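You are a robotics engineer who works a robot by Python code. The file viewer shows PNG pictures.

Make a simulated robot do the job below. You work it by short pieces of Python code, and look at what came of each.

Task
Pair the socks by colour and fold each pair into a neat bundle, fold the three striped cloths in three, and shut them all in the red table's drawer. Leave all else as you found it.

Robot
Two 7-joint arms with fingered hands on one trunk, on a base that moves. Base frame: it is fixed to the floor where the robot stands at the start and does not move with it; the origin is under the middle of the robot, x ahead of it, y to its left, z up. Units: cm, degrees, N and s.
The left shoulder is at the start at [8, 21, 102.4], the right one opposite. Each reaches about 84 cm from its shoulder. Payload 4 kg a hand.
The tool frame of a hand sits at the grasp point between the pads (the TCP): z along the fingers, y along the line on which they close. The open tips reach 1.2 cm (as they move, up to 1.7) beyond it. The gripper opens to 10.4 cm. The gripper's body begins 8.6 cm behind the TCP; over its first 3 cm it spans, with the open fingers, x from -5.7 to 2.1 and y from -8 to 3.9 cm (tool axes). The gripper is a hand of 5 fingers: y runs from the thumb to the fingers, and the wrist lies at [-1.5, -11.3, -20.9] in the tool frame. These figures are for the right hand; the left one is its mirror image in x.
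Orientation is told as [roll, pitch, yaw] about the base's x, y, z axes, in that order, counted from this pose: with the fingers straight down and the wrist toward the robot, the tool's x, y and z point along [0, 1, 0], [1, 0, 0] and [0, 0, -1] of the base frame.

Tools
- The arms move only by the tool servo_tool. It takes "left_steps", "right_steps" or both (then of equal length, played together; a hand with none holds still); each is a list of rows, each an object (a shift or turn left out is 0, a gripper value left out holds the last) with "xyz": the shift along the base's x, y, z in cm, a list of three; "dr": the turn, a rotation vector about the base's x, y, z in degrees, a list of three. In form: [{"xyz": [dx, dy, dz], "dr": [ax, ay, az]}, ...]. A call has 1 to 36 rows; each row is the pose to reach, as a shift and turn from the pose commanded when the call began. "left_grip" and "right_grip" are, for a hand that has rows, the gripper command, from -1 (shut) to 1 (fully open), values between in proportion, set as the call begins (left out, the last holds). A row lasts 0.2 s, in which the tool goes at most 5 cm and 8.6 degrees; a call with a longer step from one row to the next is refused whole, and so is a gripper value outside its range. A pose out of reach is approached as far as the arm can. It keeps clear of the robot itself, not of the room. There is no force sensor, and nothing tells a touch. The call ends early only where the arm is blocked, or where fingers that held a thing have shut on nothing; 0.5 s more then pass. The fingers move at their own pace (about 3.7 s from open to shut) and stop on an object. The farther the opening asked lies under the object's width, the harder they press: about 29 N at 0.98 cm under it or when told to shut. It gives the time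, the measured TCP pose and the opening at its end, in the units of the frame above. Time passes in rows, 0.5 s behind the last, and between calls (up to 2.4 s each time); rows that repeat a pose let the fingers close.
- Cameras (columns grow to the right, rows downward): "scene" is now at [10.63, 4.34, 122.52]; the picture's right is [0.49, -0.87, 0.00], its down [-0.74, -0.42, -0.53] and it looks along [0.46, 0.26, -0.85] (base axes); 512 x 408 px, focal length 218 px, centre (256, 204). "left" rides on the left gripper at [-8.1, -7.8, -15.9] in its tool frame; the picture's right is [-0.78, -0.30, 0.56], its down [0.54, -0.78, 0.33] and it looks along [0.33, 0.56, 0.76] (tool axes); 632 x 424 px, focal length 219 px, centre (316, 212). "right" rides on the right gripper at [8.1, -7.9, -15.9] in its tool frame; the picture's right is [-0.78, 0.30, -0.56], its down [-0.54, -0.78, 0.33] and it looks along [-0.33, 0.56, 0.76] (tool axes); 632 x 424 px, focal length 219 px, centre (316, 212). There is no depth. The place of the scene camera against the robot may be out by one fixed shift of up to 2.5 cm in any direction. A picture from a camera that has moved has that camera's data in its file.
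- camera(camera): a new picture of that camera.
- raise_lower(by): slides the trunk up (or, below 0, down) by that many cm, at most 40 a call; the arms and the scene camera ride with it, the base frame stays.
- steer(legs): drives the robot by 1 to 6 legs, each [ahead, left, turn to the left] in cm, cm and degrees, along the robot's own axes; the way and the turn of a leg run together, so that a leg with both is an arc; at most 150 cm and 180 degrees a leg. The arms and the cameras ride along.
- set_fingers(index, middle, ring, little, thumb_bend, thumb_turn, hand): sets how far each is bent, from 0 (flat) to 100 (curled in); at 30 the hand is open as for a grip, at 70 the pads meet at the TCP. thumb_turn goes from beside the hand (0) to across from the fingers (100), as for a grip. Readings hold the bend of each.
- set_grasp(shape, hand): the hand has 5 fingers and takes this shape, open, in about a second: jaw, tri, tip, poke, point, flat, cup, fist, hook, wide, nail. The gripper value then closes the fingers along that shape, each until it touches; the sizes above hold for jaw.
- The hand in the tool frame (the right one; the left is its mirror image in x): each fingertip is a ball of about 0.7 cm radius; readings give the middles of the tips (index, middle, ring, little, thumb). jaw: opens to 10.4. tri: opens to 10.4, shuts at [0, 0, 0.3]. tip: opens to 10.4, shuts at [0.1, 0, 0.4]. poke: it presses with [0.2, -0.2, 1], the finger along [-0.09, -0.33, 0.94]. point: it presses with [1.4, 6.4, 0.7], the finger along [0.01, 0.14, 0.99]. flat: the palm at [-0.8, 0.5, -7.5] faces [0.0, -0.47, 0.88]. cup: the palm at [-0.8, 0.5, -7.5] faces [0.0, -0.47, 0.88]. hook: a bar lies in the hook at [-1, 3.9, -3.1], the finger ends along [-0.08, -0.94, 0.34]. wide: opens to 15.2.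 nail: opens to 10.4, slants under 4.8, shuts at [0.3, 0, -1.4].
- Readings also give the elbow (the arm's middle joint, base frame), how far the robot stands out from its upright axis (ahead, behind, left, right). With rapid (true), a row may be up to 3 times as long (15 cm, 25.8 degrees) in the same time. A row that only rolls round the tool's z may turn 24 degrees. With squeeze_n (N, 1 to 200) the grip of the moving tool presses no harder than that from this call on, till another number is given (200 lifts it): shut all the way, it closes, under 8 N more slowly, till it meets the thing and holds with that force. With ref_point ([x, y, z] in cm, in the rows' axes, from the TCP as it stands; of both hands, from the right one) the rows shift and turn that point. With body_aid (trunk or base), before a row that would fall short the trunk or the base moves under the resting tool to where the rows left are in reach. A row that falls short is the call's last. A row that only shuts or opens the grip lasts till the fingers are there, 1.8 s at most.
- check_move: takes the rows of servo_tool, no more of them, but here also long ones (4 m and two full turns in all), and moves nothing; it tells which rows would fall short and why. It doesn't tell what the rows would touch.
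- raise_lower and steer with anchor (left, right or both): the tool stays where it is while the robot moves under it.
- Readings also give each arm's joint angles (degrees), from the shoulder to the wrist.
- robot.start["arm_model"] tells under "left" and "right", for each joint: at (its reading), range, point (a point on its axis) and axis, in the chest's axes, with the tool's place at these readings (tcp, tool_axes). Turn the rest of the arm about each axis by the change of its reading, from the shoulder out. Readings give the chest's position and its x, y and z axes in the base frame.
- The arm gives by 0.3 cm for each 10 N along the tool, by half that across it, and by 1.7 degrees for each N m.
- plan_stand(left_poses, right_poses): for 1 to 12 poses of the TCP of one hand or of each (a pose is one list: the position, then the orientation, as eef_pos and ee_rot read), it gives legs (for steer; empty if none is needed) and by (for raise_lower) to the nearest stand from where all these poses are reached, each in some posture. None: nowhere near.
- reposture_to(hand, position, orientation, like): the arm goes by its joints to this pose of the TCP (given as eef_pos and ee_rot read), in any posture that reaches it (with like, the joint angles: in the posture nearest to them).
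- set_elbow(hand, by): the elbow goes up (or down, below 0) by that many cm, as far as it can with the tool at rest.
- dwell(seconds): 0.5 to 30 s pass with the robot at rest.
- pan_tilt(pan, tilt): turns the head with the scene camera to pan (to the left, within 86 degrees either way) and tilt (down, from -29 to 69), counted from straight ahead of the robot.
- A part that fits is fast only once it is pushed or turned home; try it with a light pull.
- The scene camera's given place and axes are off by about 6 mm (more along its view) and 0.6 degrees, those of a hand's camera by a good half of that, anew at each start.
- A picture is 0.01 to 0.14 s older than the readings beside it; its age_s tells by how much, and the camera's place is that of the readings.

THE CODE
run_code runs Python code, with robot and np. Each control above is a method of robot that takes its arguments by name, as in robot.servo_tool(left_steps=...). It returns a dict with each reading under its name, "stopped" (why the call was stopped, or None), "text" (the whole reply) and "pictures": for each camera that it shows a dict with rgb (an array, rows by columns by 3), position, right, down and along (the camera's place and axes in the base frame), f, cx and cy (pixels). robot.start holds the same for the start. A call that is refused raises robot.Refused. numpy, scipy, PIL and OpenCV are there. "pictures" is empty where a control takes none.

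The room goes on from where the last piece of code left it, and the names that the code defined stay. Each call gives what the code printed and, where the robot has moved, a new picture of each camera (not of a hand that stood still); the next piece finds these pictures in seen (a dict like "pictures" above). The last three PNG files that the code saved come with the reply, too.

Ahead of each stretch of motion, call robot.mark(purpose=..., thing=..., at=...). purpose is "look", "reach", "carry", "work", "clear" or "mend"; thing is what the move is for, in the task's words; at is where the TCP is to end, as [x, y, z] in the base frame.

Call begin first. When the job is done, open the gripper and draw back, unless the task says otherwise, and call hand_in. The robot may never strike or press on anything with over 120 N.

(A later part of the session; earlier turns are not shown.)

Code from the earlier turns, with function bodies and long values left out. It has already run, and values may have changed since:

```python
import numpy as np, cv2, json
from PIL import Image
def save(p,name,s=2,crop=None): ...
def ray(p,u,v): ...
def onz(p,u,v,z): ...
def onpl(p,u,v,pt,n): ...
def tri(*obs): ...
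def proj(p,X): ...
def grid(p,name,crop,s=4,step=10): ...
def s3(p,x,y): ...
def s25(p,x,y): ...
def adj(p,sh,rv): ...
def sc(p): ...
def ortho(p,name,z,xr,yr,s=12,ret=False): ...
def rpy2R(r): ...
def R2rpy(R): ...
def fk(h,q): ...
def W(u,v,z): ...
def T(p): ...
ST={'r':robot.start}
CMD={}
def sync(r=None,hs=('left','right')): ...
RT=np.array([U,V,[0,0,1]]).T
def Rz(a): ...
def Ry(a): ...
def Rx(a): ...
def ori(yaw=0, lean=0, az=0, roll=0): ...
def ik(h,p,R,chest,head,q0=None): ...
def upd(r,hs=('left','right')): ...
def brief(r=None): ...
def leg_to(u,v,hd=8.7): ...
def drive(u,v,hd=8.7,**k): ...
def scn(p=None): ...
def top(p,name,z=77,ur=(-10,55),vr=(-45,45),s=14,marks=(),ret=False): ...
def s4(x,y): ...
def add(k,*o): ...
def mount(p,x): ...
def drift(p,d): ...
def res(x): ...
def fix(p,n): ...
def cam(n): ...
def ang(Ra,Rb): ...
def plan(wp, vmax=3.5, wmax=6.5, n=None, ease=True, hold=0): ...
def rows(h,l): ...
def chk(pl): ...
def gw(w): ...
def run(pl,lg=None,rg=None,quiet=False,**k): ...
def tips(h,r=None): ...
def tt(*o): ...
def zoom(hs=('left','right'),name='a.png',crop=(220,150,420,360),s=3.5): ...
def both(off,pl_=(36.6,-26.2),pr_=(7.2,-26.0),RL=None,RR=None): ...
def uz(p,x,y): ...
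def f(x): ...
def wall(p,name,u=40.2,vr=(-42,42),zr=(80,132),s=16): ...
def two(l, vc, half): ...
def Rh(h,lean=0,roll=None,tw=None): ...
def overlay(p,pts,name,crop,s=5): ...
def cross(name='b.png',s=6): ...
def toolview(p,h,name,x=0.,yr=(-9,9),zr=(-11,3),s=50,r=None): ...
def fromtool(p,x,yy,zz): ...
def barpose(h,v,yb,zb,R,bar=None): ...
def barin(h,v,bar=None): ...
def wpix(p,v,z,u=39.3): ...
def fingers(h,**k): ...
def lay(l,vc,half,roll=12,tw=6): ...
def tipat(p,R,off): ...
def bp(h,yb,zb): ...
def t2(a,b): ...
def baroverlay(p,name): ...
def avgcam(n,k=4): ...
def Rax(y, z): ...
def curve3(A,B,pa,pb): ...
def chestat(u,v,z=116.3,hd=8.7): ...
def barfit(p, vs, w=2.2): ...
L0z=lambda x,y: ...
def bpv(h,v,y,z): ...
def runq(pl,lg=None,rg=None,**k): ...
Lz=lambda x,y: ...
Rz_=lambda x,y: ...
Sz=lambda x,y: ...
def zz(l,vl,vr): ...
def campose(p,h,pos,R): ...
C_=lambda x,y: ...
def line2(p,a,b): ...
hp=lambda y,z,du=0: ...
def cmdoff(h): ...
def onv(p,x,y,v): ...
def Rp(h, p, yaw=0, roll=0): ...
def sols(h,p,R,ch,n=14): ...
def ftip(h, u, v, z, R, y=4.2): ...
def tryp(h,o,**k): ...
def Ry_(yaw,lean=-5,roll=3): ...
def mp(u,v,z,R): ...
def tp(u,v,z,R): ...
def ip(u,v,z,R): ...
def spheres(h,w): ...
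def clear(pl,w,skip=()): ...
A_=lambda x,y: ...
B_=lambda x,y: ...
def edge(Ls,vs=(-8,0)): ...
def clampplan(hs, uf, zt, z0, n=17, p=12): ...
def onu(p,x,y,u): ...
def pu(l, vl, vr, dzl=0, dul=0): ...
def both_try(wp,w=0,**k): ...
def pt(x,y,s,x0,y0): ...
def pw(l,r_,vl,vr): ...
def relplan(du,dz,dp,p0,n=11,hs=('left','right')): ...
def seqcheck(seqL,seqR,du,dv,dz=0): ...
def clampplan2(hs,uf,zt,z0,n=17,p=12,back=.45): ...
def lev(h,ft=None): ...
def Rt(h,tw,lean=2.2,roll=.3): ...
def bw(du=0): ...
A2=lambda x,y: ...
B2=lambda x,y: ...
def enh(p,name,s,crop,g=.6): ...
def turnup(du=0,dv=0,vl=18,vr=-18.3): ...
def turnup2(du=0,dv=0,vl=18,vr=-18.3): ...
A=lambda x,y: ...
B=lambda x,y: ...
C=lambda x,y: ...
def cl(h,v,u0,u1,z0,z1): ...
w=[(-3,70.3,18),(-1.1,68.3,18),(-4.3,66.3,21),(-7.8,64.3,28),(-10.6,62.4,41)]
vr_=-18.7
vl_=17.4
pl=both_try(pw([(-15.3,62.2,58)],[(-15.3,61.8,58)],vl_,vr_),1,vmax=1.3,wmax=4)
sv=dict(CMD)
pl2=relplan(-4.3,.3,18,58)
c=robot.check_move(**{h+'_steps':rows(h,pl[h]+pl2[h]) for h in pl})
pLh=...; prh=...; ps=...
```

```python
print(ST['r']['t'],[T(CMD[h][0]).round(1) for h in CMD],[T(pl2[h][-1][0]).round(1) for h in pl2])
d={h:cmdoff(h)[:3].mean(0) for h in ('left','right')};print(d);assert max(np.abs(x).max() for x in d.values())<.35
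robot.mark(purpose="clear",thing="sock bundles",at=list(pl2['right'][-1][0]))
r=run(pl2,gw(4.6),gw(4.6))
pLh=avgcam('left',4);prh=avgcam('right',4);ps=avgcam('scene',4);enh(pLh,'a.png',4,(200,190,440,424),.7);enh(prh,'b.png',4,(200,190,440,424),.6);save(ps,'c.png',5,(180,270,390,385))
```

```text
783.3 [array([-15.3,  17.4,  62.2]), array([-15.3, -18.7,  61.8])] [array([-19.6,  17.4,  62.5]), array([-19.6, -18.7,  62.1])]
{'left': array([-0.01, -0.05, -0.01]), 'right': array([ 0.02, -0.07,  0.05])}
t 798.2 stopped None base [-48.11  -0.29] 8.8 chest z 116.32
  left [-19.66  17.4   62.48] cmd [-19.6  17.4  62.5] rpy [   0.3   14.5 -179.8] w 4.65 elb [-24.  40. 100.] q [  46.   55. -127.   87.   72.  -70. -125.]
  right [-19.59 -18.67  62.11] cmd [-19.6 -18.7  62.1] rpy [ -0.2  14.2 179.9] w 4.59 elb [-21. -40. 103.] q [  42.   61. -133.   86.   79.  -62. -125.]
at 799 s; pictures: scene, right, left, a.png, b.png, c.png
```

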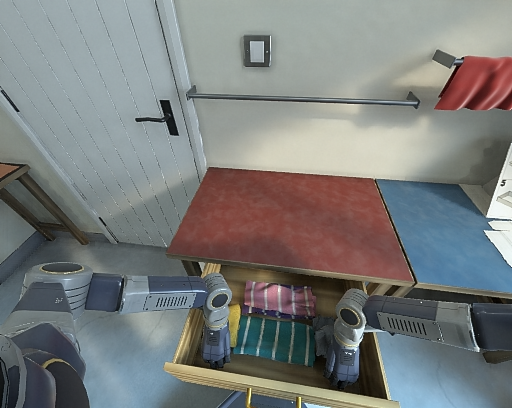

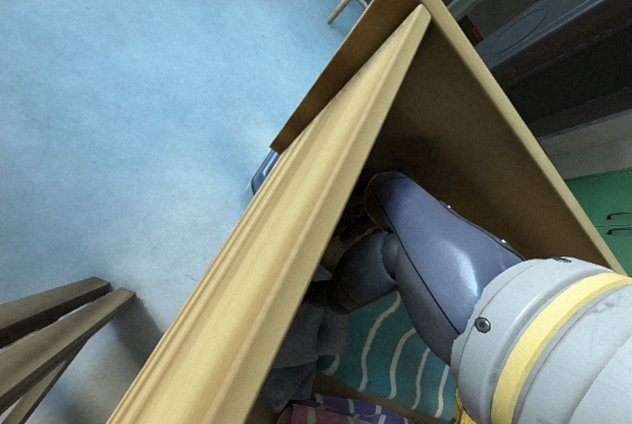

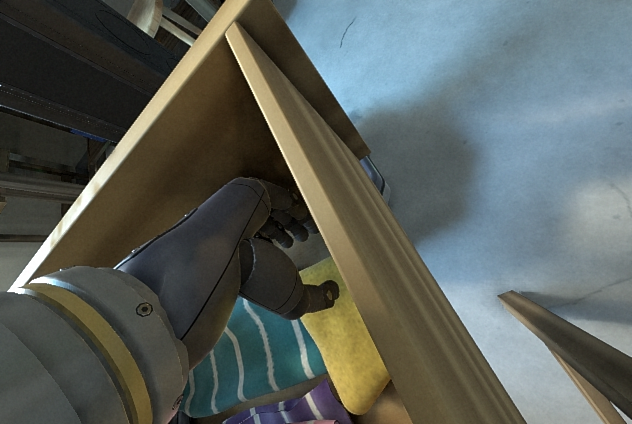

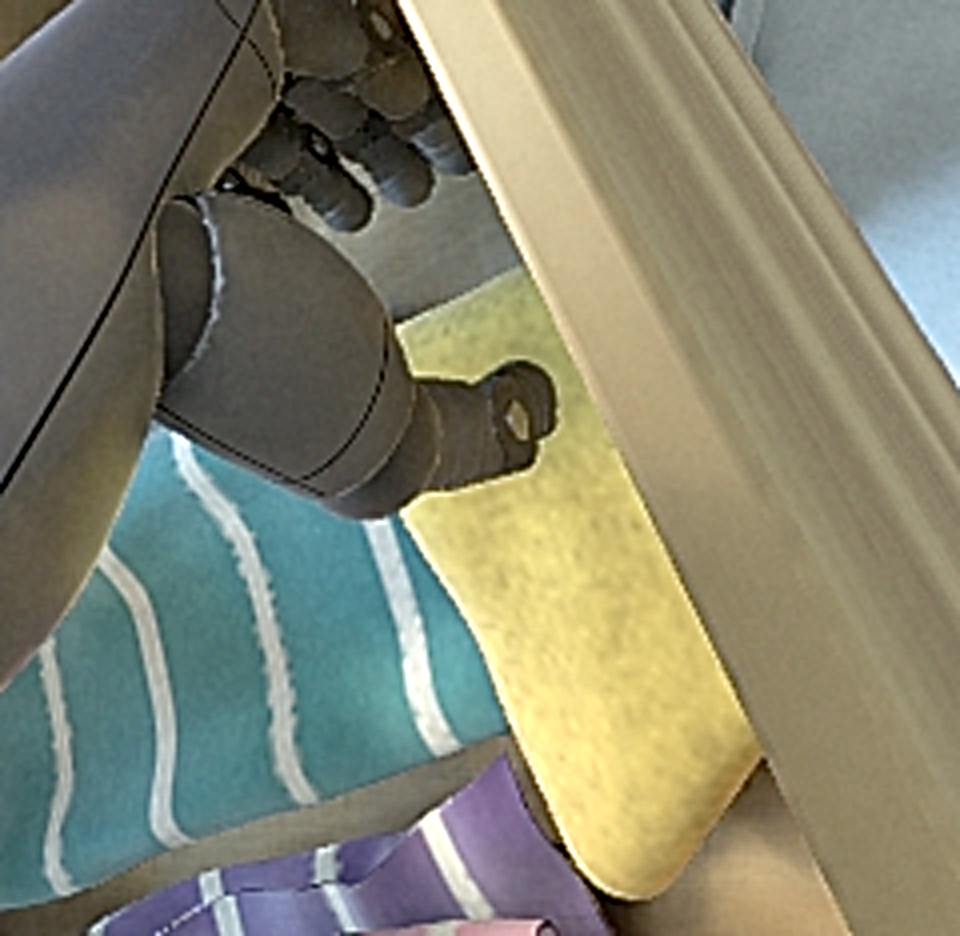

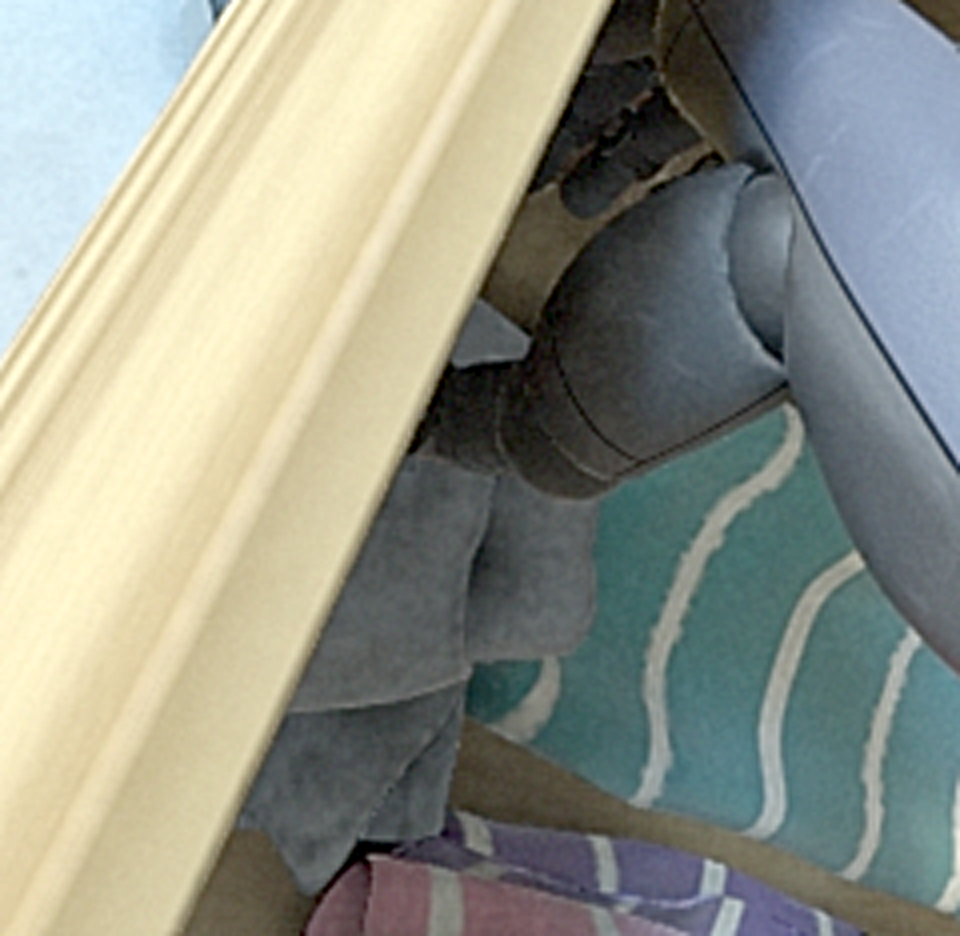

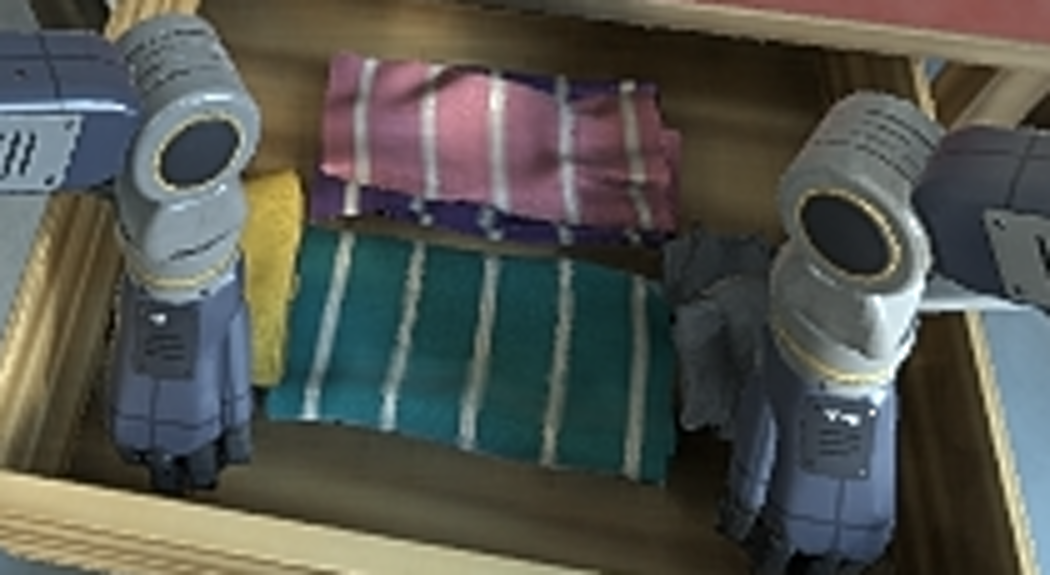

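```python
print(ST['r']['t'],[T(CMD[h][0]).round(1) for h in CMD])
d={h:cmdoff(h)[:3].mean(0) for h in ('left','right')};print(d);assert max(np.abs(x).max() for x in d.values())<.35
wp={'left':[((-18.8,17,67.5),Rp('left',72)),((-15,12,68.5),Rp('left',60)),((-11.5,8.3,66),Rp('left',48))],'right':[((-18.8,-18.3,67.5),Rp('right',72)),((-15,-13.3,68.5),Rp('right',60)),((-11.5,-9.7,66),Rp('right',48))]}
pl=both_try(wp,4.6,vmax=2.2,wmax=4.5)
c=robot.check_move(**{h+'_steps':rows(h,pl[h]) for h in pl})
if c['text'].startswith('every row'):
    robot.mark(purpose="mend",thing="folded pink cloth",at=list(W(-7,-9.7,61)))
    r=run(pl)
    pLh=avgcam('left',8);prh=avgcam('right',8);ps=avgcam('scene',4);enh(pLh,'a.png',4,(200,160,440,400),.7);enh(prh,'b.png',4,(200,160,440,400),.6);save(ps,'c.png',5,(180,270,390,385))
```

```text
798.2 [array([-19.6,  17.4,  62.5]), array([-19.6, -18.7,  62.1])]
{'left': array([-0.02,  0.02, -0.  ]), 'right': array([-0.06, -0.09,  0.03])}
11 ['every row is in reach']
{('left', 'panel'): (1.0, 'row', 0, 'sph', 17), ('right', 'panel'): (1.0, 'row', 0, 'sph', 17), ('right', 'floor'): (2.9, 'row', 0, 'sph', 0), 'hands': 3.8}
t 801.3 stopped None base [-48.11  -0.29] 8.8 chest z 116.28
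  left [-11.6    8.28  66.03] cmd [-11.5   8.3  66. ] rpy [   0.2   42.2 -179.9] w 4.65 elb [-20.  35.  99.] q [  31.   53. -121.   94.   42.  -67.  -96.]
  right [-11.54  -9.69  66.02] cmd [-11.5  -9.7  66. ] rpy [ -0.5  42.1 179.5] w 4.55 elb [-18. -35. 103.] q [  28.   61. -127.   95.   47.  -60.  -91.]
at 801 s; pictures: scene, right, left, a.png, b.png, c.png
```

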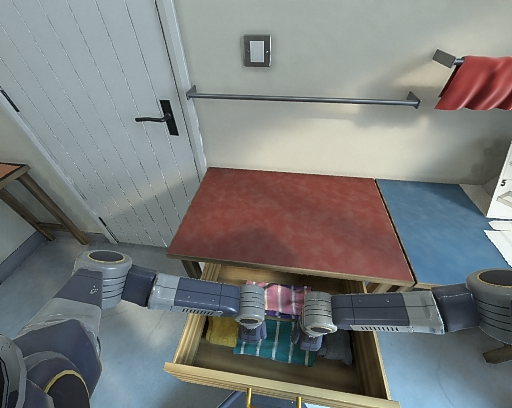

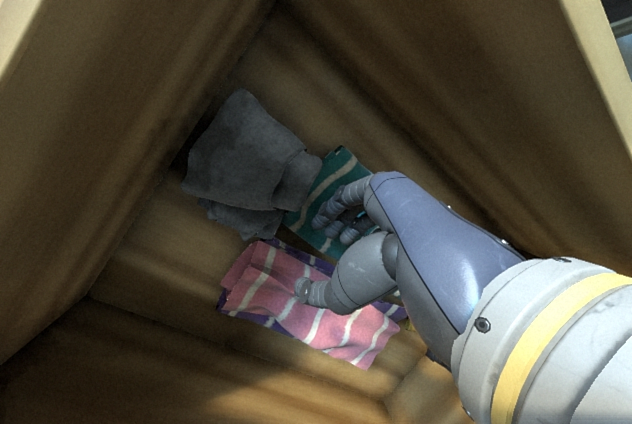

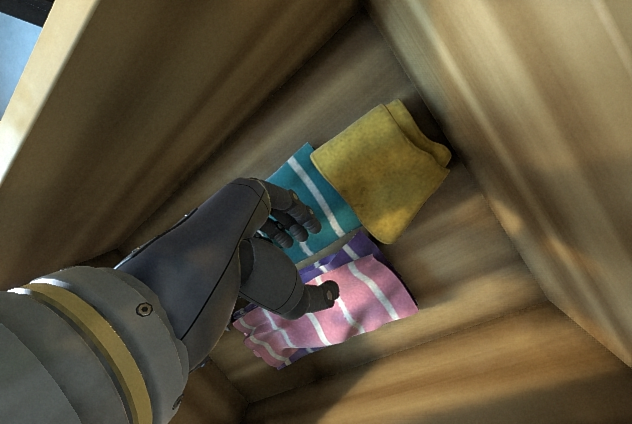

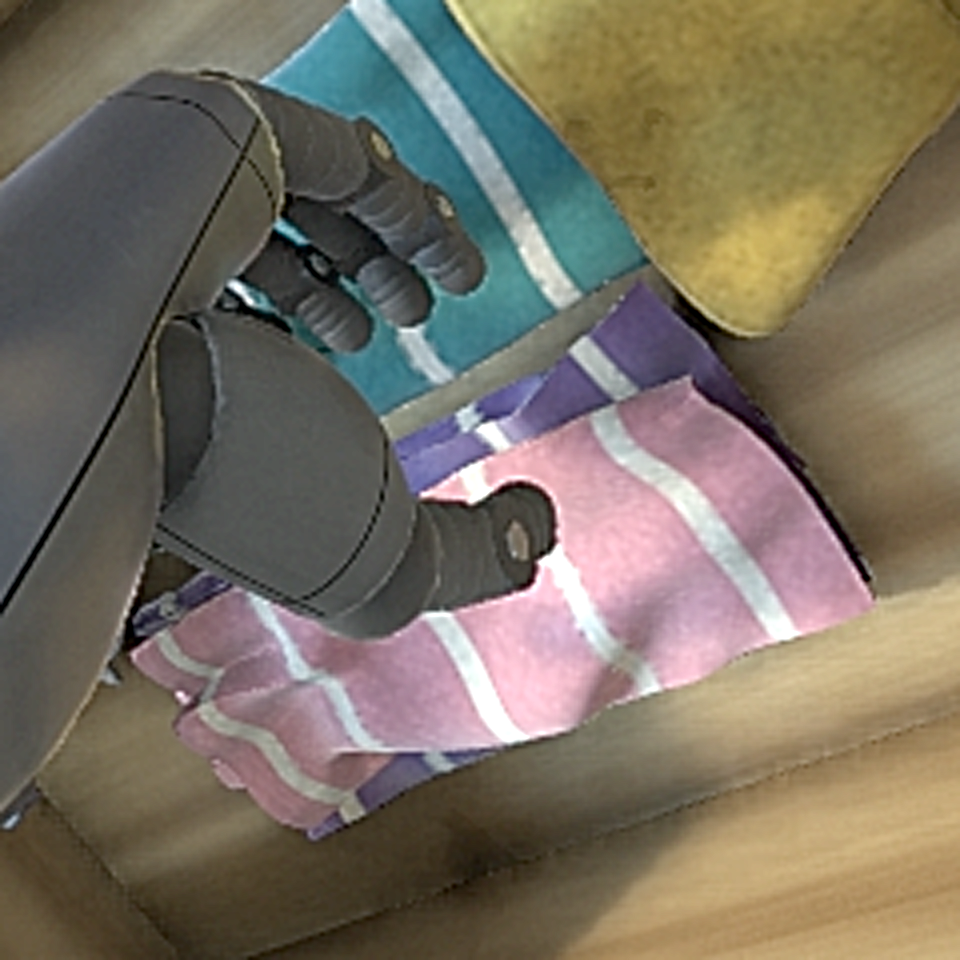

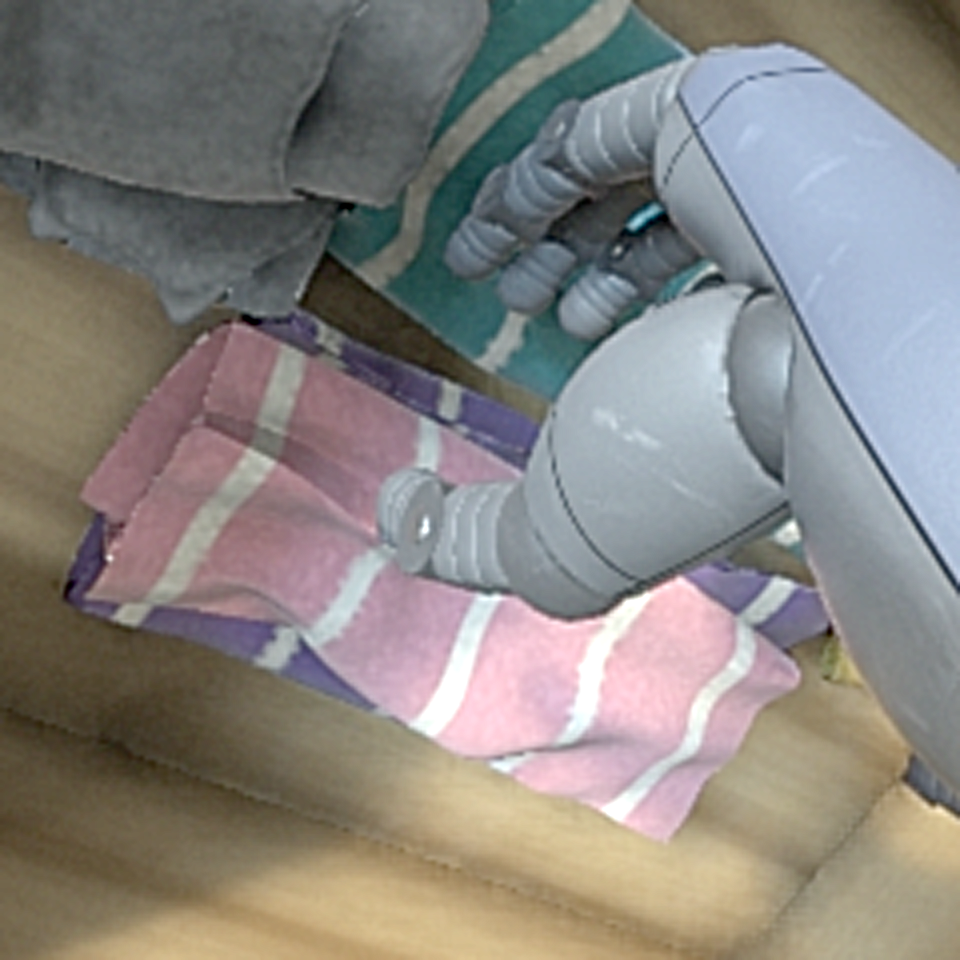

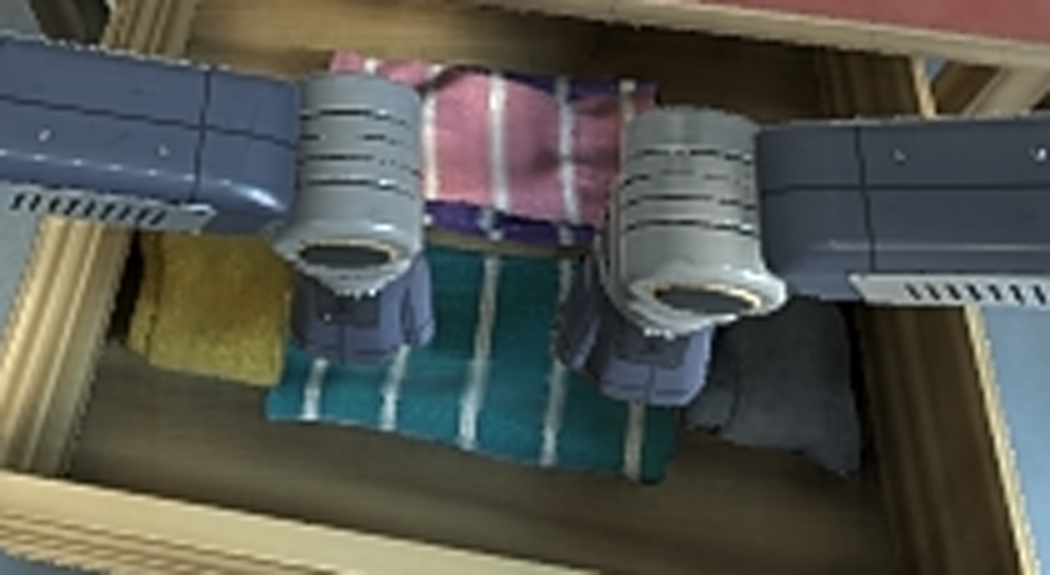

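```python
A=lambda x,y:(pLh,*pt(x,y,4,200,160));B=lambda x,y:(prh,*pt(x,y,4,200,160))
for nm,a,b in [('pink near-left',(690,380),(798,672)),('s1 near',(603,412),(745,625)),('far-left',(875,600),(668,840)),('s1 far',(780,640),(615,812)),('s2 far',(650,690),(502,768)),('s3 far',(515,740),(425,735)),('near-right',(132,652),(232,325)),('s5 near',(165,635),(293,350)),('s4 near',(258,598),(428,422)),('s5 pleat',(205,710),(258,457)),('lower corner',(222,785),(82,497)),('purple far right',(312,838),(68,597)),('purple s1 near',(580,345),(785,585)),('purple s5 end',(170,607),(322,345)),('purple s4 far',(440,768),(268,665)),('s5 far',(350,805),(130,612))]:
    x,e=tt(A(*a),B(*b));print(nm,x.round(2),e)
print('back-left floor corner',tt((pLh,550,305),B(895,780)),'back-right',tt((pLh,245,400),(prh,88,295)))
enh(pLh,'a.png',10,(340,225,430,325),.7);enh(prh,'b.png',10,(210,230,310,330),.6)
top(pLh,'c.png',60,(-24,8),(-4,26),26)
```

```text
pink near-left [-6.63 10.91 60.33] [0.28, 0.28]
s1 near [-6.92  8.09 59.83] [0.38, 0.38]
far-left [ 1.76 11.55 60.29] [0.33, 0.33]
s1 far [ 1.6   8.55 60.37] [0.44, 0.44]
s2 far [ 2.09  3.74 59.75] [0.36, 0.36]
s3 far [ 1.07 -0.69 60.9 ] [0.3, 0.3]
near-right [ -7.19 -13.37  59.27] [0.3, 0.3]
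s5 near [ -7.29 -11.46  59.27] [0.43, 0.43]
s4 near [-7.2  -6.63 59.46] [0.7, 0.7]
s5 pleat [ -4.55 -10.8   60.51] [0.39, 0.39]
lower corner [ -0.67 -14.03  59.41] [0.22, 0.22]
purple far right [  3.01 -12.52  59.  ] [0.41, 0.41]
purple s1 near [-8.89  8.63 59.53] [0.34, 0.34]
purple s5 end [ -7.9  -10.77  58.98] [0.3, 0.3]
purple s4 far [ 2.57 -5.68 58.83] [0.33, 0.33]
s5 far [  2.86 -10.53  58.54] [0.27, 0.27]
back-left floor corner (array([-1.95, 20.04, 63.3 ]), [4.41, 4.41]) back-right (array([  7.39, -24.7 ,  58.25]), [0.04, 0.04])
at 801 s; pictures: a.png, b.png, c.png
```

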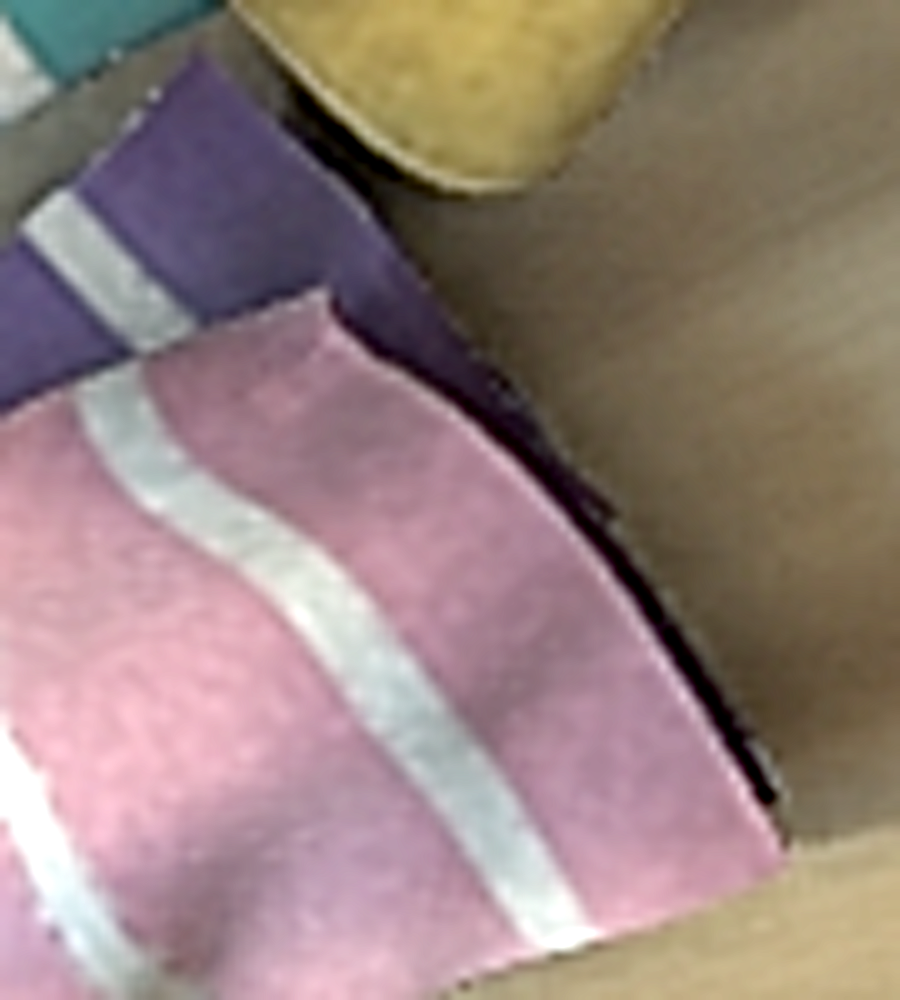

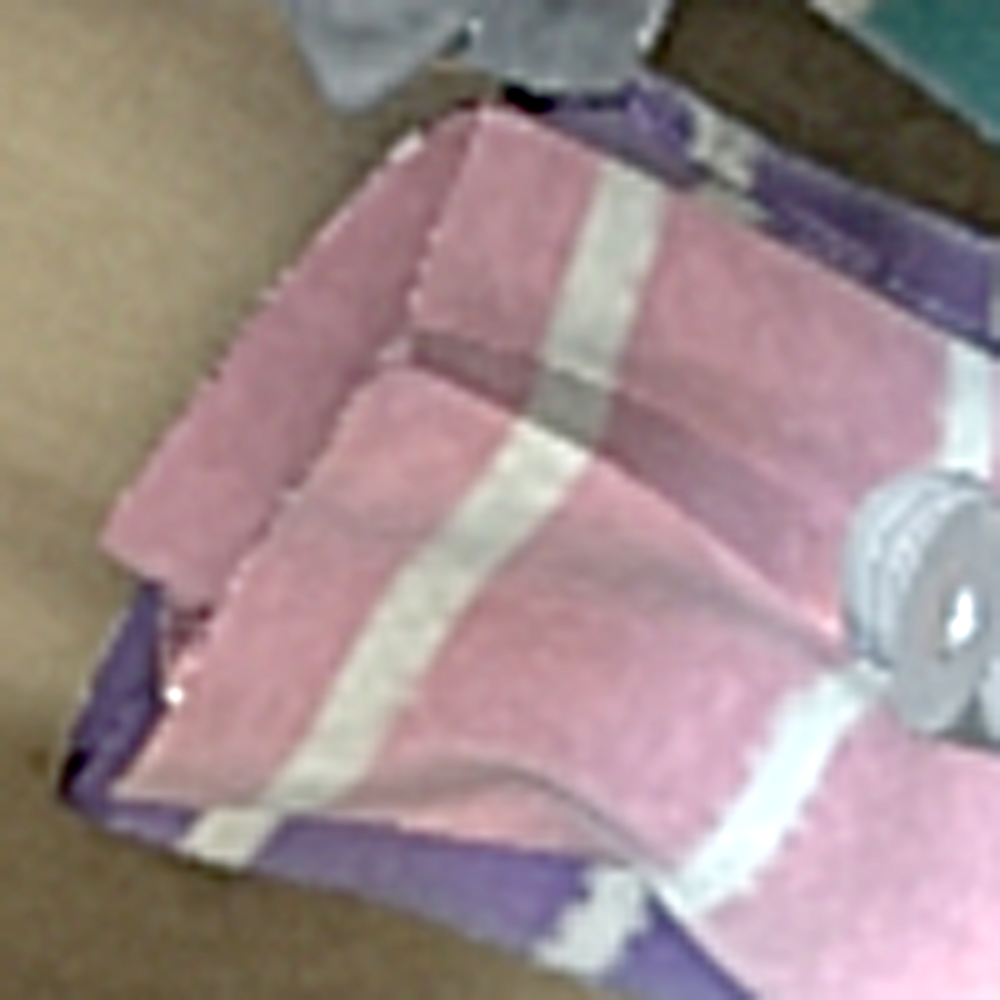

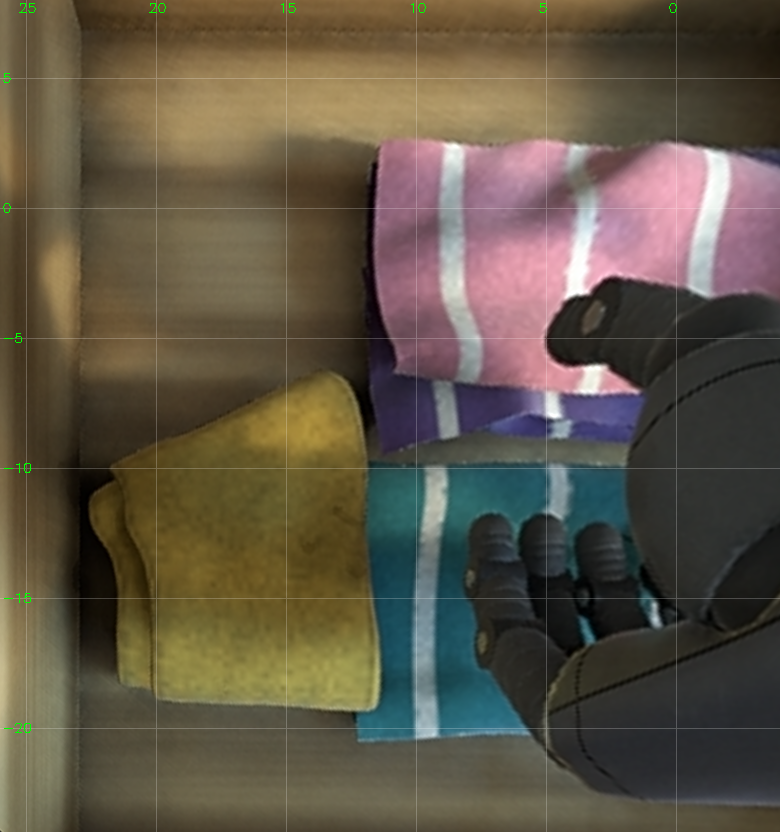

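```python
print(ST['r']['t'])
def prof(a,b,n=14):
    a=np.array(a,float);b=np.array(b,float)
    def rs(p,n):
        s=np.r_[0,np.cumsum(np.linalg.norm(np.diff(p,axis=0),axis=1))];t=np.linspace(0,s[-1],n);return np.c_[np.interp(t,s,p[:,0]),np.interp(t,s,p[:,1])]
    cL=T(pLh['position']);cR=T(prh['position']);base=(cL-cR)/np.linalg.norm(cL-cR)
    def phi(p,xy):
        d=RT.T@ray(p,*pt(*xy,4,200,160))[1];d=d-base*(d@base);return np.arctan2(d[0],-d[2])
    aa=rs(a,n);bb=rs(b,200);fa=np.array([phi(pLh,x) for x in aa]);fb=np.array([phi(prh,x) for x in bb])
    off=((fa[0]-fb[0])+(fa[-1]-fb[-1]))/2
    for x,f in zip(aa,fa):
        j=np.abs(fb+off-f).argmin();print(tt(A(*x),B(*bb[j]))[0].round(1),end=' ')
    print()
prof([(603,412),(612,440),(640,462),(680,490),(715,540),(750,595),(780,640)],[(745,625),(744,655),(728,680),(703,710),(693,745),(655,778),(615,812)])
prof([(165,635),(178,660),(213,675),(208,700),(205,712),(225,730),(265,745),(300,785),(350,805)],[(293,350),(280,400),(270,430),(258,457),(225,500),(195,545),(165,590),(130,612)])
top(prh,'a.png',60,(-24,8),(-28,2),26);top(prh,'b.png',59.3,(-12,4),(-18,-2),50);top(pLh,'c.png',59.8,(-12,4),(0,16),50)
print(ST['r']['left_fingertips'],ST['r']['right_fingertips'])
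```

```text
801.3
[-6.9  8.1 59.8] [-6.5  8.1 60.4] [-5.9  8.2 60.6] [-5.3  8.4 60.5] [-4.6  8.6 60.4] [-3.9  8.7 60.2] [-3.3  8.8 60.3] [-2.7  8.8 60.6] [-2.2  8.9 60.7] [-1.4  8.8 60.6] [-0.7  8.7 60.6] [ 0.1  8.7 60.5] [ 0.8  8.6 60.4] [ 1.6  8.5 60.4] 
[ -7.2 -11.4  59.3] [ -6.5 -11.2  59.7] [ -5.8 -10.9  59.7] [ -5.1 -10.7  59.5] [ -4.7 -10.7  60.1] [ -4.3 -10.8  60.5] [ -3.4 -10.8  60.4] [ -2.6 -10.7  60.1] [ -1.8 -10.5  59.7] [ -1.  -10.5  59.7] [ -0.2 -10.5  59.7] [  0.7 -10.4  59.6] [  1.6 -10.3  59.2] [  2.7 -10.4  58.6] 
[[-0.58, 2.94, 0.45], [1.13, 3.03, 0.39], [2.8, 3.08, 0.08], [4.29, 3.29, -1.18], [-0.02, -3.14, 0.25]] [[0.62, 2.94, 0.41], [-1.12, 3.01, 0.35], [-2.77, 3.19, 0.06], [-4.2, 3.2, -1.22], [-0.02, -3.16, 0.38]]
at 801 s; pictures: a.png, b.png, c.png
```

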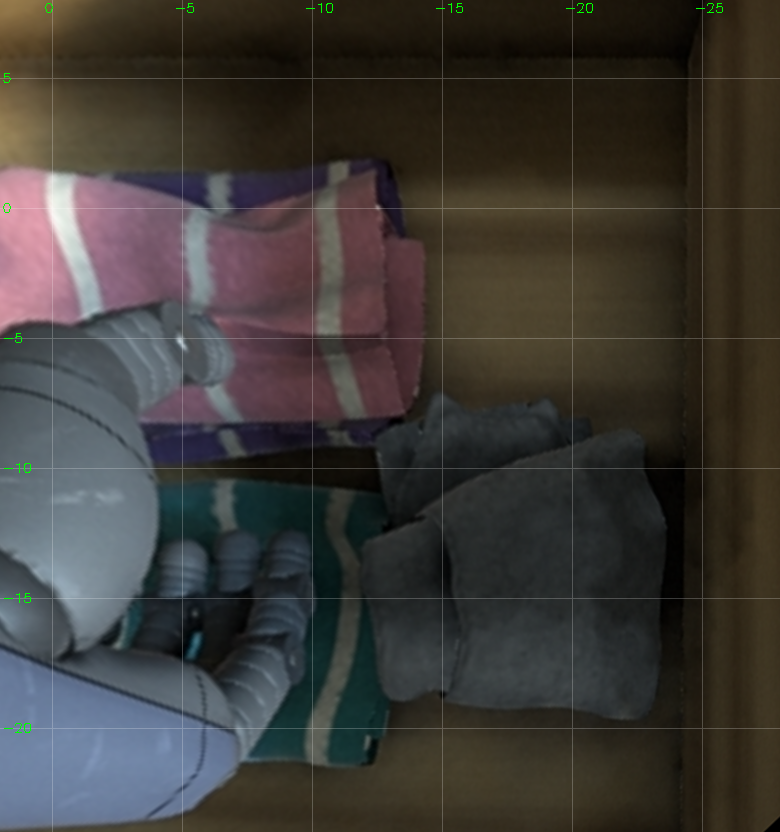

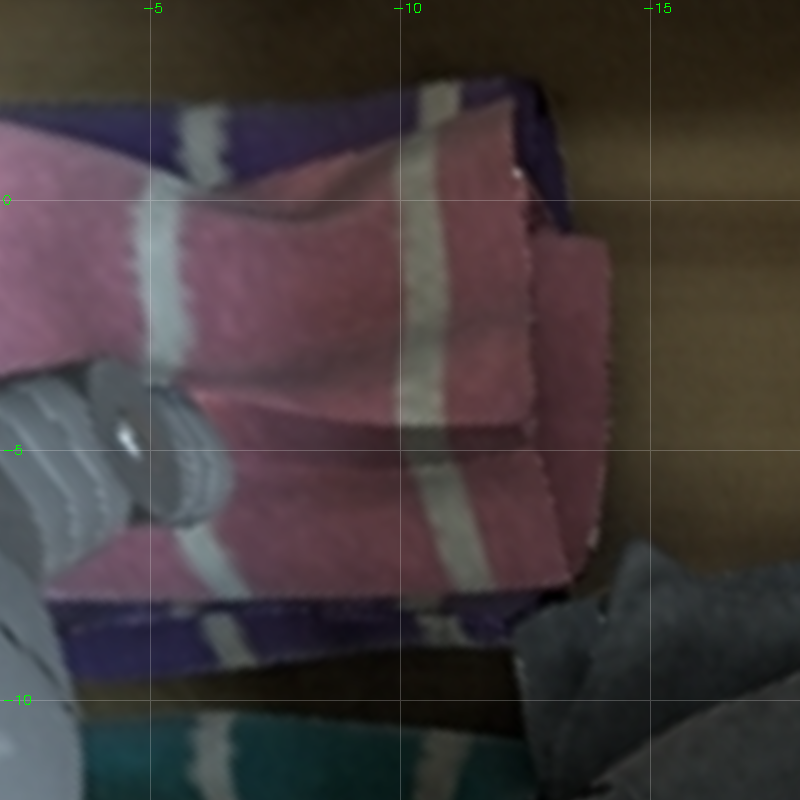

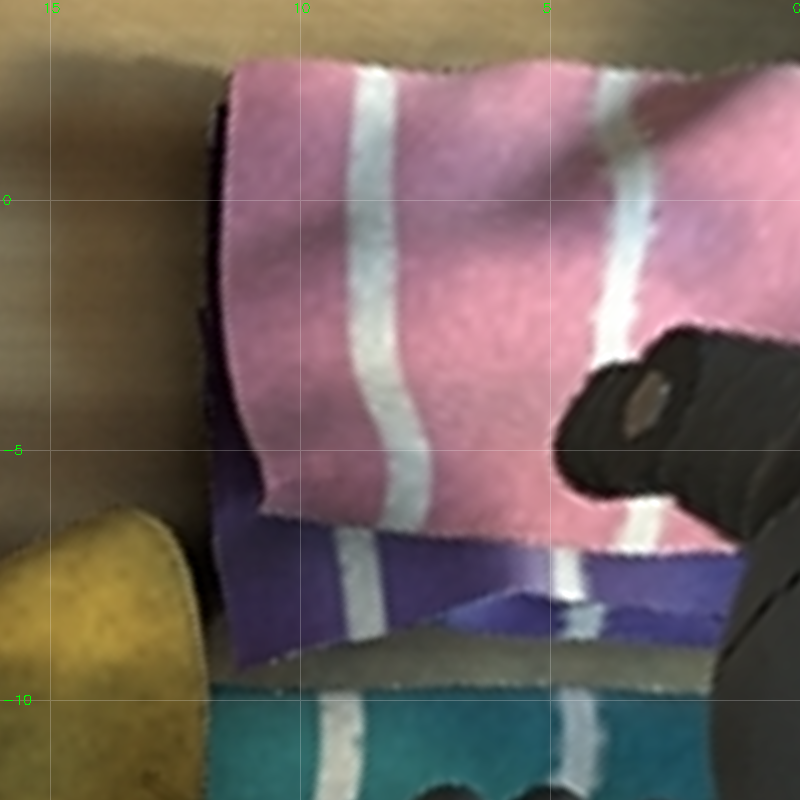

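```python
def mendseq(du=0,dz=0):
    o={}
    for h,v in (('left',8.0),('right',-9.9)):
        o[h]=[((-12.5-du,v,70-dz),Rp(h,68,-12)),((-12-du,v,71-dz),Rp(h,84,-60)),((-9-du,v,69.5-dz),Rp(h,89,-115)),((-5.8-du,v,64.5-dz),Rt(h,20,-3))]
    return o
pl=both_try(mendseq(),3.6,vmax=3,wmax=7.8)
def rest(h,du=0,dz=0):
    v=8.0 if h=='left' else -9.9
    return [(W(u-du,v,z-dz),Rt(h,20,le)) for u,z,le in [(-5.5,60,-3),(-4,60,-3),(-7,63,-5),(-11,64,-8),(-15,63,-11),(-16.3,60.7,-12),(-18,60.9,-12),(-16,68,-12)]]
o={h:pl[h]+rest(h) for h in pl};clear({h:rest(h) for h in pl},3)
c=robot.check_move(**{h+'_steps':rows(h,l) for h,l in o.items()});print([x[:400] for x in c['text'].split('\n') if 'fingertips' not in x])
```

```text
25 ['every row is in reach']
{('left', 'top'): (-0.8, 'row', 20, 'sph', 19), ('right', 'top'): (-0.8, 'row', 20, 'sph', 19), 'hands': 1.7}
{('left', 'top'): (1.4, 'row', 2, 'sph', 24), ('left', 'floor'): (0.5, 'row', 0, 'sph', 5), ('left', 'panel'): (0.7, 'row', 6, 'sph', 28), ('right', 'top'): (1.4, 'row', 2, 'sph', 24), ('right', 'floor'): (0.5, 'row', 0, 'sph', 5), ('right', 'panel'): (0.7, 'row', 6, 'sph', 28), 'hands': -0.1}
['every row is in reach']
at 801 s; pictures: scene
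```

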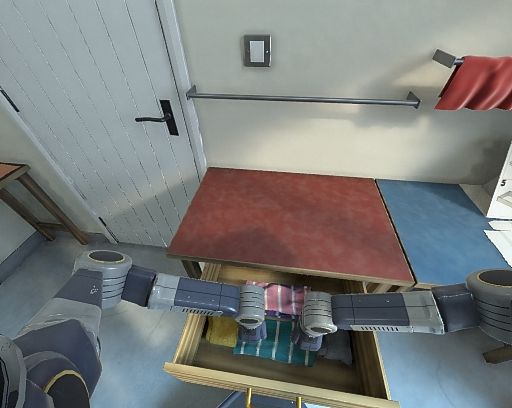

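```python
def Rq(h,tw,lean0,pitch=0): return RT@Ry(-pitch)@RT.T@Rt(h,tw,lean0)
RM={'left':Rq('left',22,-3.5),'right':Rq('right',22,.5)}
wp={h:[((-12.5,v,69.5),Rp(h,68,-12)),((-12.3,v,70),Rp(h,84,-60)),((-10.5,v,67.5),Rp(h,89,-112)),((-8.4,v,64.3),Rp(h,89,-146)),((u,v,62.6),RM[h])] for h,v,u in (('left',8.0,-5.6),('right',-9.9,-6.2))}
pl=both_try(wp,3.6,vmax=3,wmax=7.8)
c=robot.check_move(**{h+'_steps':rows(h,pl[h]) for h in pl})
```

```text
25 ['every row is in reach']
{('left', 'top'): (0.6, 'row', 24, 'sph', 24), ('right', 'top'): (1.7, 'row', 24, 'sph', 24), 'hands': 2.8}
at 801 s; pictures: scene
```

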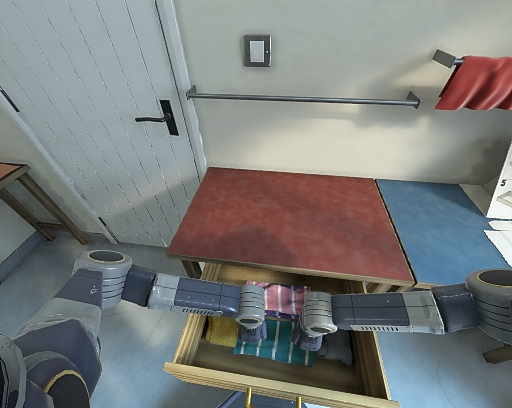

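```python
wp={h:[((-12.5,v,69.5),Rp(h,68,-12)),((-12.3,v,70),Rp(h,84,-60)),((-10.5,v,67.5),Rp(h,89,-112)),((-8.4,v,64.2),Rp(h,89,-146)),((u,v,62.3),RM[h])] for h,v,u in (('left',8.0,-5.9),('right',-9.9,-6.3))}
pl=both_try(wp,3.6,vmax=3,wmax=7.8)
c=robot.check_move(**{h+'_steps':rows(h,pl[h]) for h in pl});assert c['text'].startswith('every row')
r=run(pl,gw(3.2),gw(3.2))
pLh=avgcam('left',8);prh=avgcam('right',8);print(tips('left').round(2),tips('right').round(2))
def ovl(p,name,s,crop,g=.7,marks=()):
    enh(p,name,s,crop,g);a=np.array(Image.open(name))
    for m in marks:
        x,y=proj(p,W(*m));cv2.circle(a,(int((x-crop[0]+.5)*s),int((y-crop[1]+.5)*s)),3,(0,255,0),-1)
    Image.fromarray(a).save(name)
mk=list(tips('left'))+list(tips('right'))
ovl(pLh,'a.png',3,(260,40,600,360),.7,mk);ovl(prh,'b.png',3,(30,40,370,360),.7,mk)
```

```text
25 ['every row is in reach']
{('left', 'top'): (1.0, 'row', 24, 'sph', 24), ('left', 'floor'): (2.8, 'row', 24, 'sph', 5), ('right', 'top'): (1.8, 'row', 18, 'sph', 19), ('right', 'floor'): (2.9, 'row', 24, 'sph', 5), 'hands': 2.8}
t 806.8 stopped None base [-48.11  -0.29] 8.8 chest z 116.27
  left [-5.92  8.06 62.29] cmd [-5.9  8.  62.3] rpy [ -0.1   3.9 -21.5] w 3.07 elb [-42.  26.  87.] q [  84.    9. -110.   84.    5.  -48.    5.]
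  right [-6.32 -9.85 62.32] cmd [-6.3 -9.9 62.3] rpy [ 0.4 -0.4 22. ] w 3.37 elb [-42. -31.  88.] q [  88.   18. -121.   86.    8.  -40.   13.]
[[-4.    6.67 61.7 ]
 [-3.43  8.3  61.68]
 [-2.67  9.75 62.14]
 [-1.88 11.06 63.28]
 [-8.18  8.96 62.18]] [[ -4.42  -8.45  61.91]
 [ -3.74  -9.99  61.93]
 [ -3.13 -11.39  62.26]
 [ -2.46 -12.88  63.46]
 [ -8.45 -10.74  62.09]]
at 807 s; pictures: scene, right, left, a.png, b.png
```

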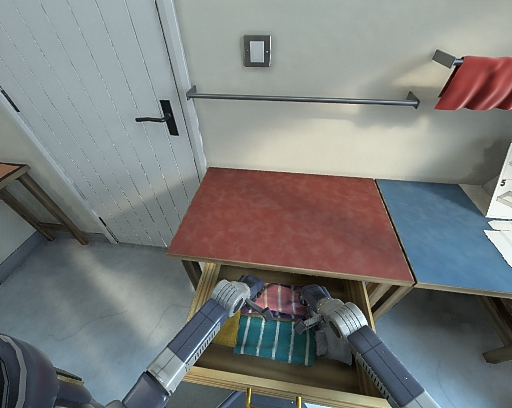

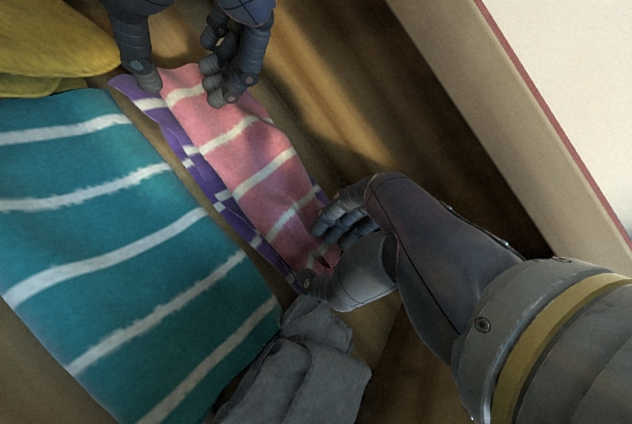

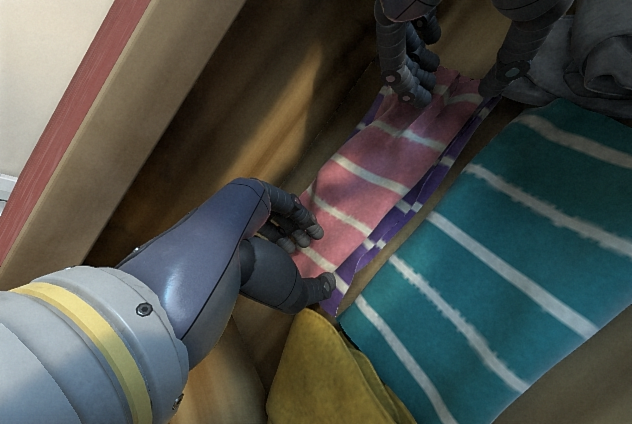

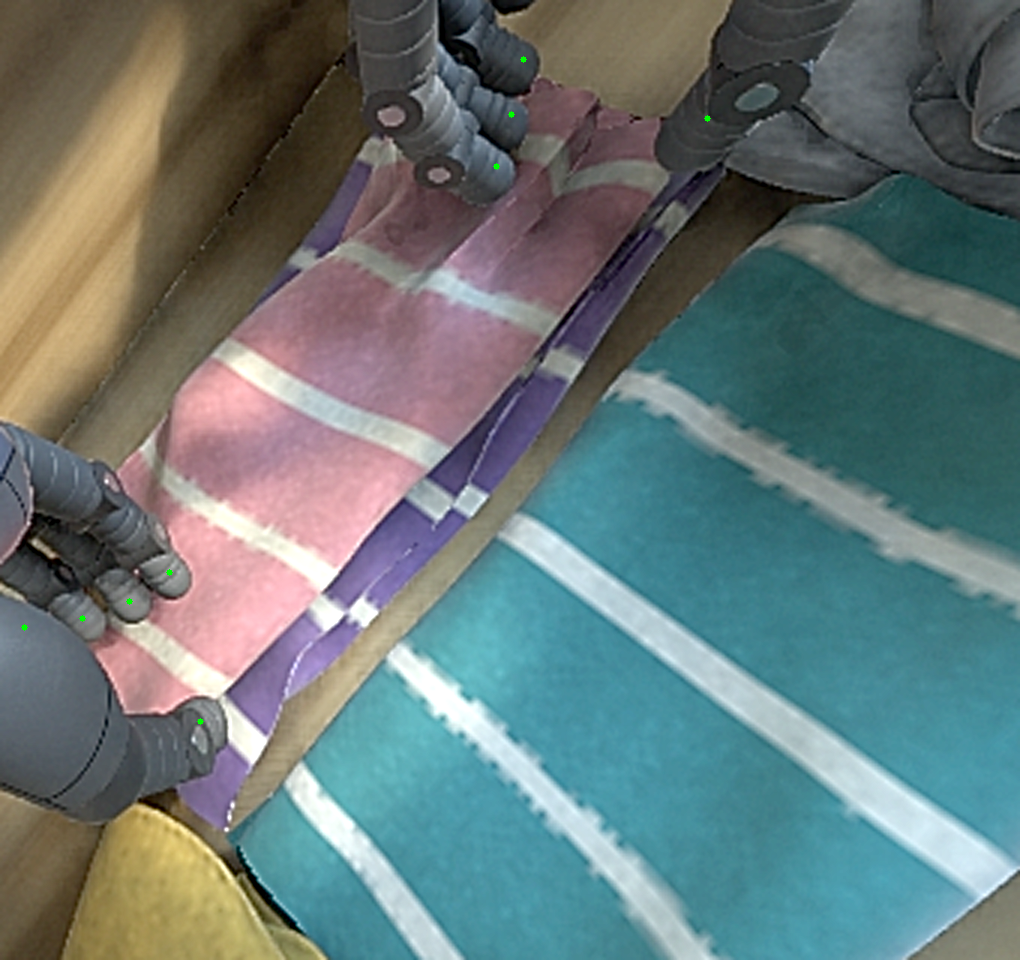

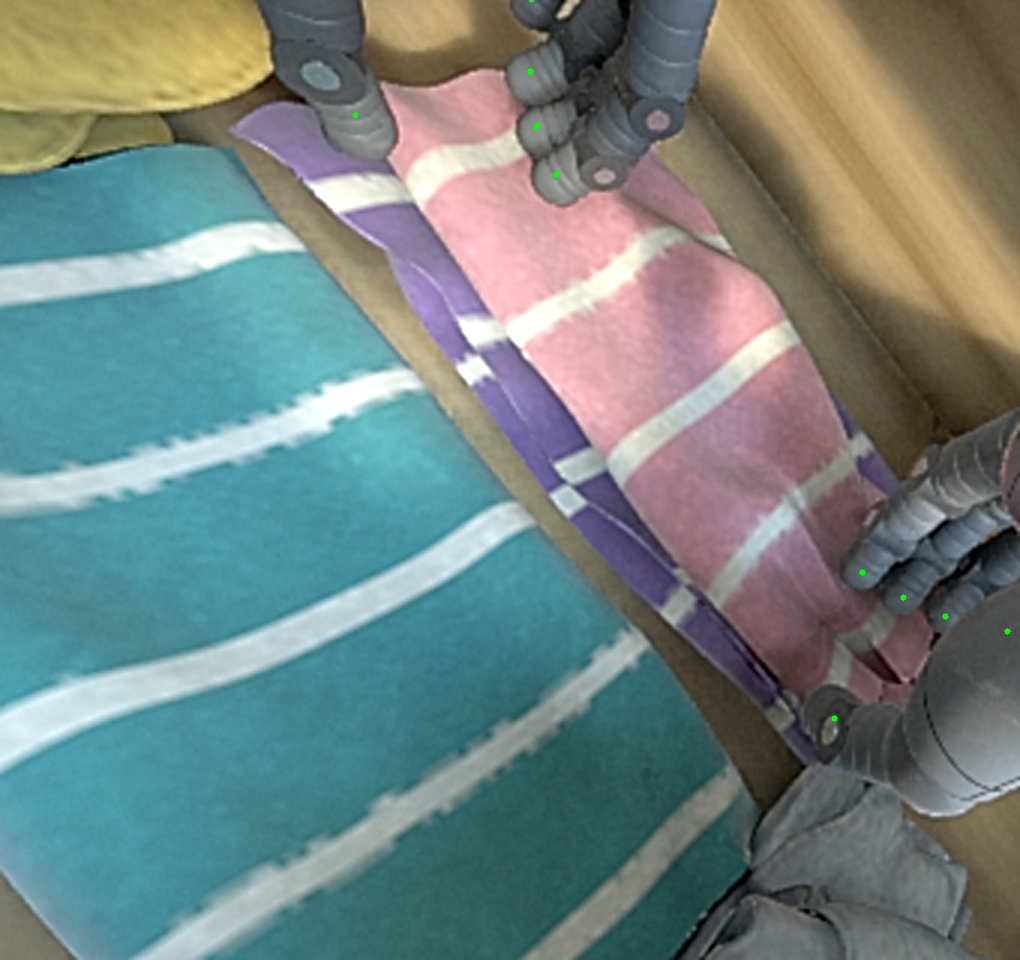

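```python
A=lambda x,y:(pLh,*pt(x,y,3,260,40));B=lambda x,y:(prh,*pt(x,y,3,30,40))
for nm,a,b in [('pink s1',(215,688),(420,197)),('purple s1',(257,750),(325,197)),('pink s2',(325,578),(517,335)),('purple s2 top',(333,618),(468,335)),('pink s3',(440,460),(618,472)),('purple s3 top',(443,510),(562,470)),('pink s4',(548,327),(715,598)),('purple s4',(572,367),(672,608)),('purple s5',(677,220),(776,716)),('teal s3',(510,527),(528,512)),('teal s4',(618,382),(638,640)),('L index',(166,577),(556,178)),('R index',(488,175),(864,568)),('L thumb',(203,725),(362,128)),('R thumb',(688,138),(830,712))]:
    x,e=tt(A(*a),B(*b));print(nm,x.round(2),e)
print([T(onz(pLh,*pt(660,183,3,260,40),z)).round(2) for z in (59.0,59.3,59.6)])
enh(pLh,'a.png',9,(430,50,530,150),.7);enh(prh,'b.png',9,(100,40,210,130),.8)
```

```text
pink s1 [-6.3   9.11 58.58] [0.0, 0.0]
purple s1 [-8.9   9.27 59.14] [0.02, 0.02]
pink s2 [-6.97  3.82 58.97] [0.05, 0.05]
purple s2 top [-7.8   4.7  58.22] [0.01, 0.01]
pink s3 [-7.27 -1.26 58.78] [0.14, 0.14]
purple s3 top [-8.1  -0.14 57.79] [0.03, 0.03]
pink s4 [-7.29 -6.27 58.66] [0.05, 0.05]
purple s4 [-8.44 -5.66 58.21] [0.08, 0.08]
purple s5 [ -8.27 -10.37  58.75] [0.04, 0.04]
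teal s3 [-9.94 -0.78 58.02] [0.14, 0.14]
teal s4 [-9.79 -5.78 58.15] [0.0, 0.0]
L index [-3.57  7.02 61.03] [0.0, 0.0]
R index [-4.01 -8.47 61.46] [0.08, 0.08]
L thumb [-7.92  9.23 61.4 ] [0.07, 0.07]
R thumb [ -8.05 -10.79  61.32] [0.03, 0.03]
[array([ -7.33, -11.09,  59.  ]), array([ -7.45, -10.88,  59.3 ]), array([ -7.57, -10.67,  59.6 ])]
at 807 s; pictures: a.png, b.png
```

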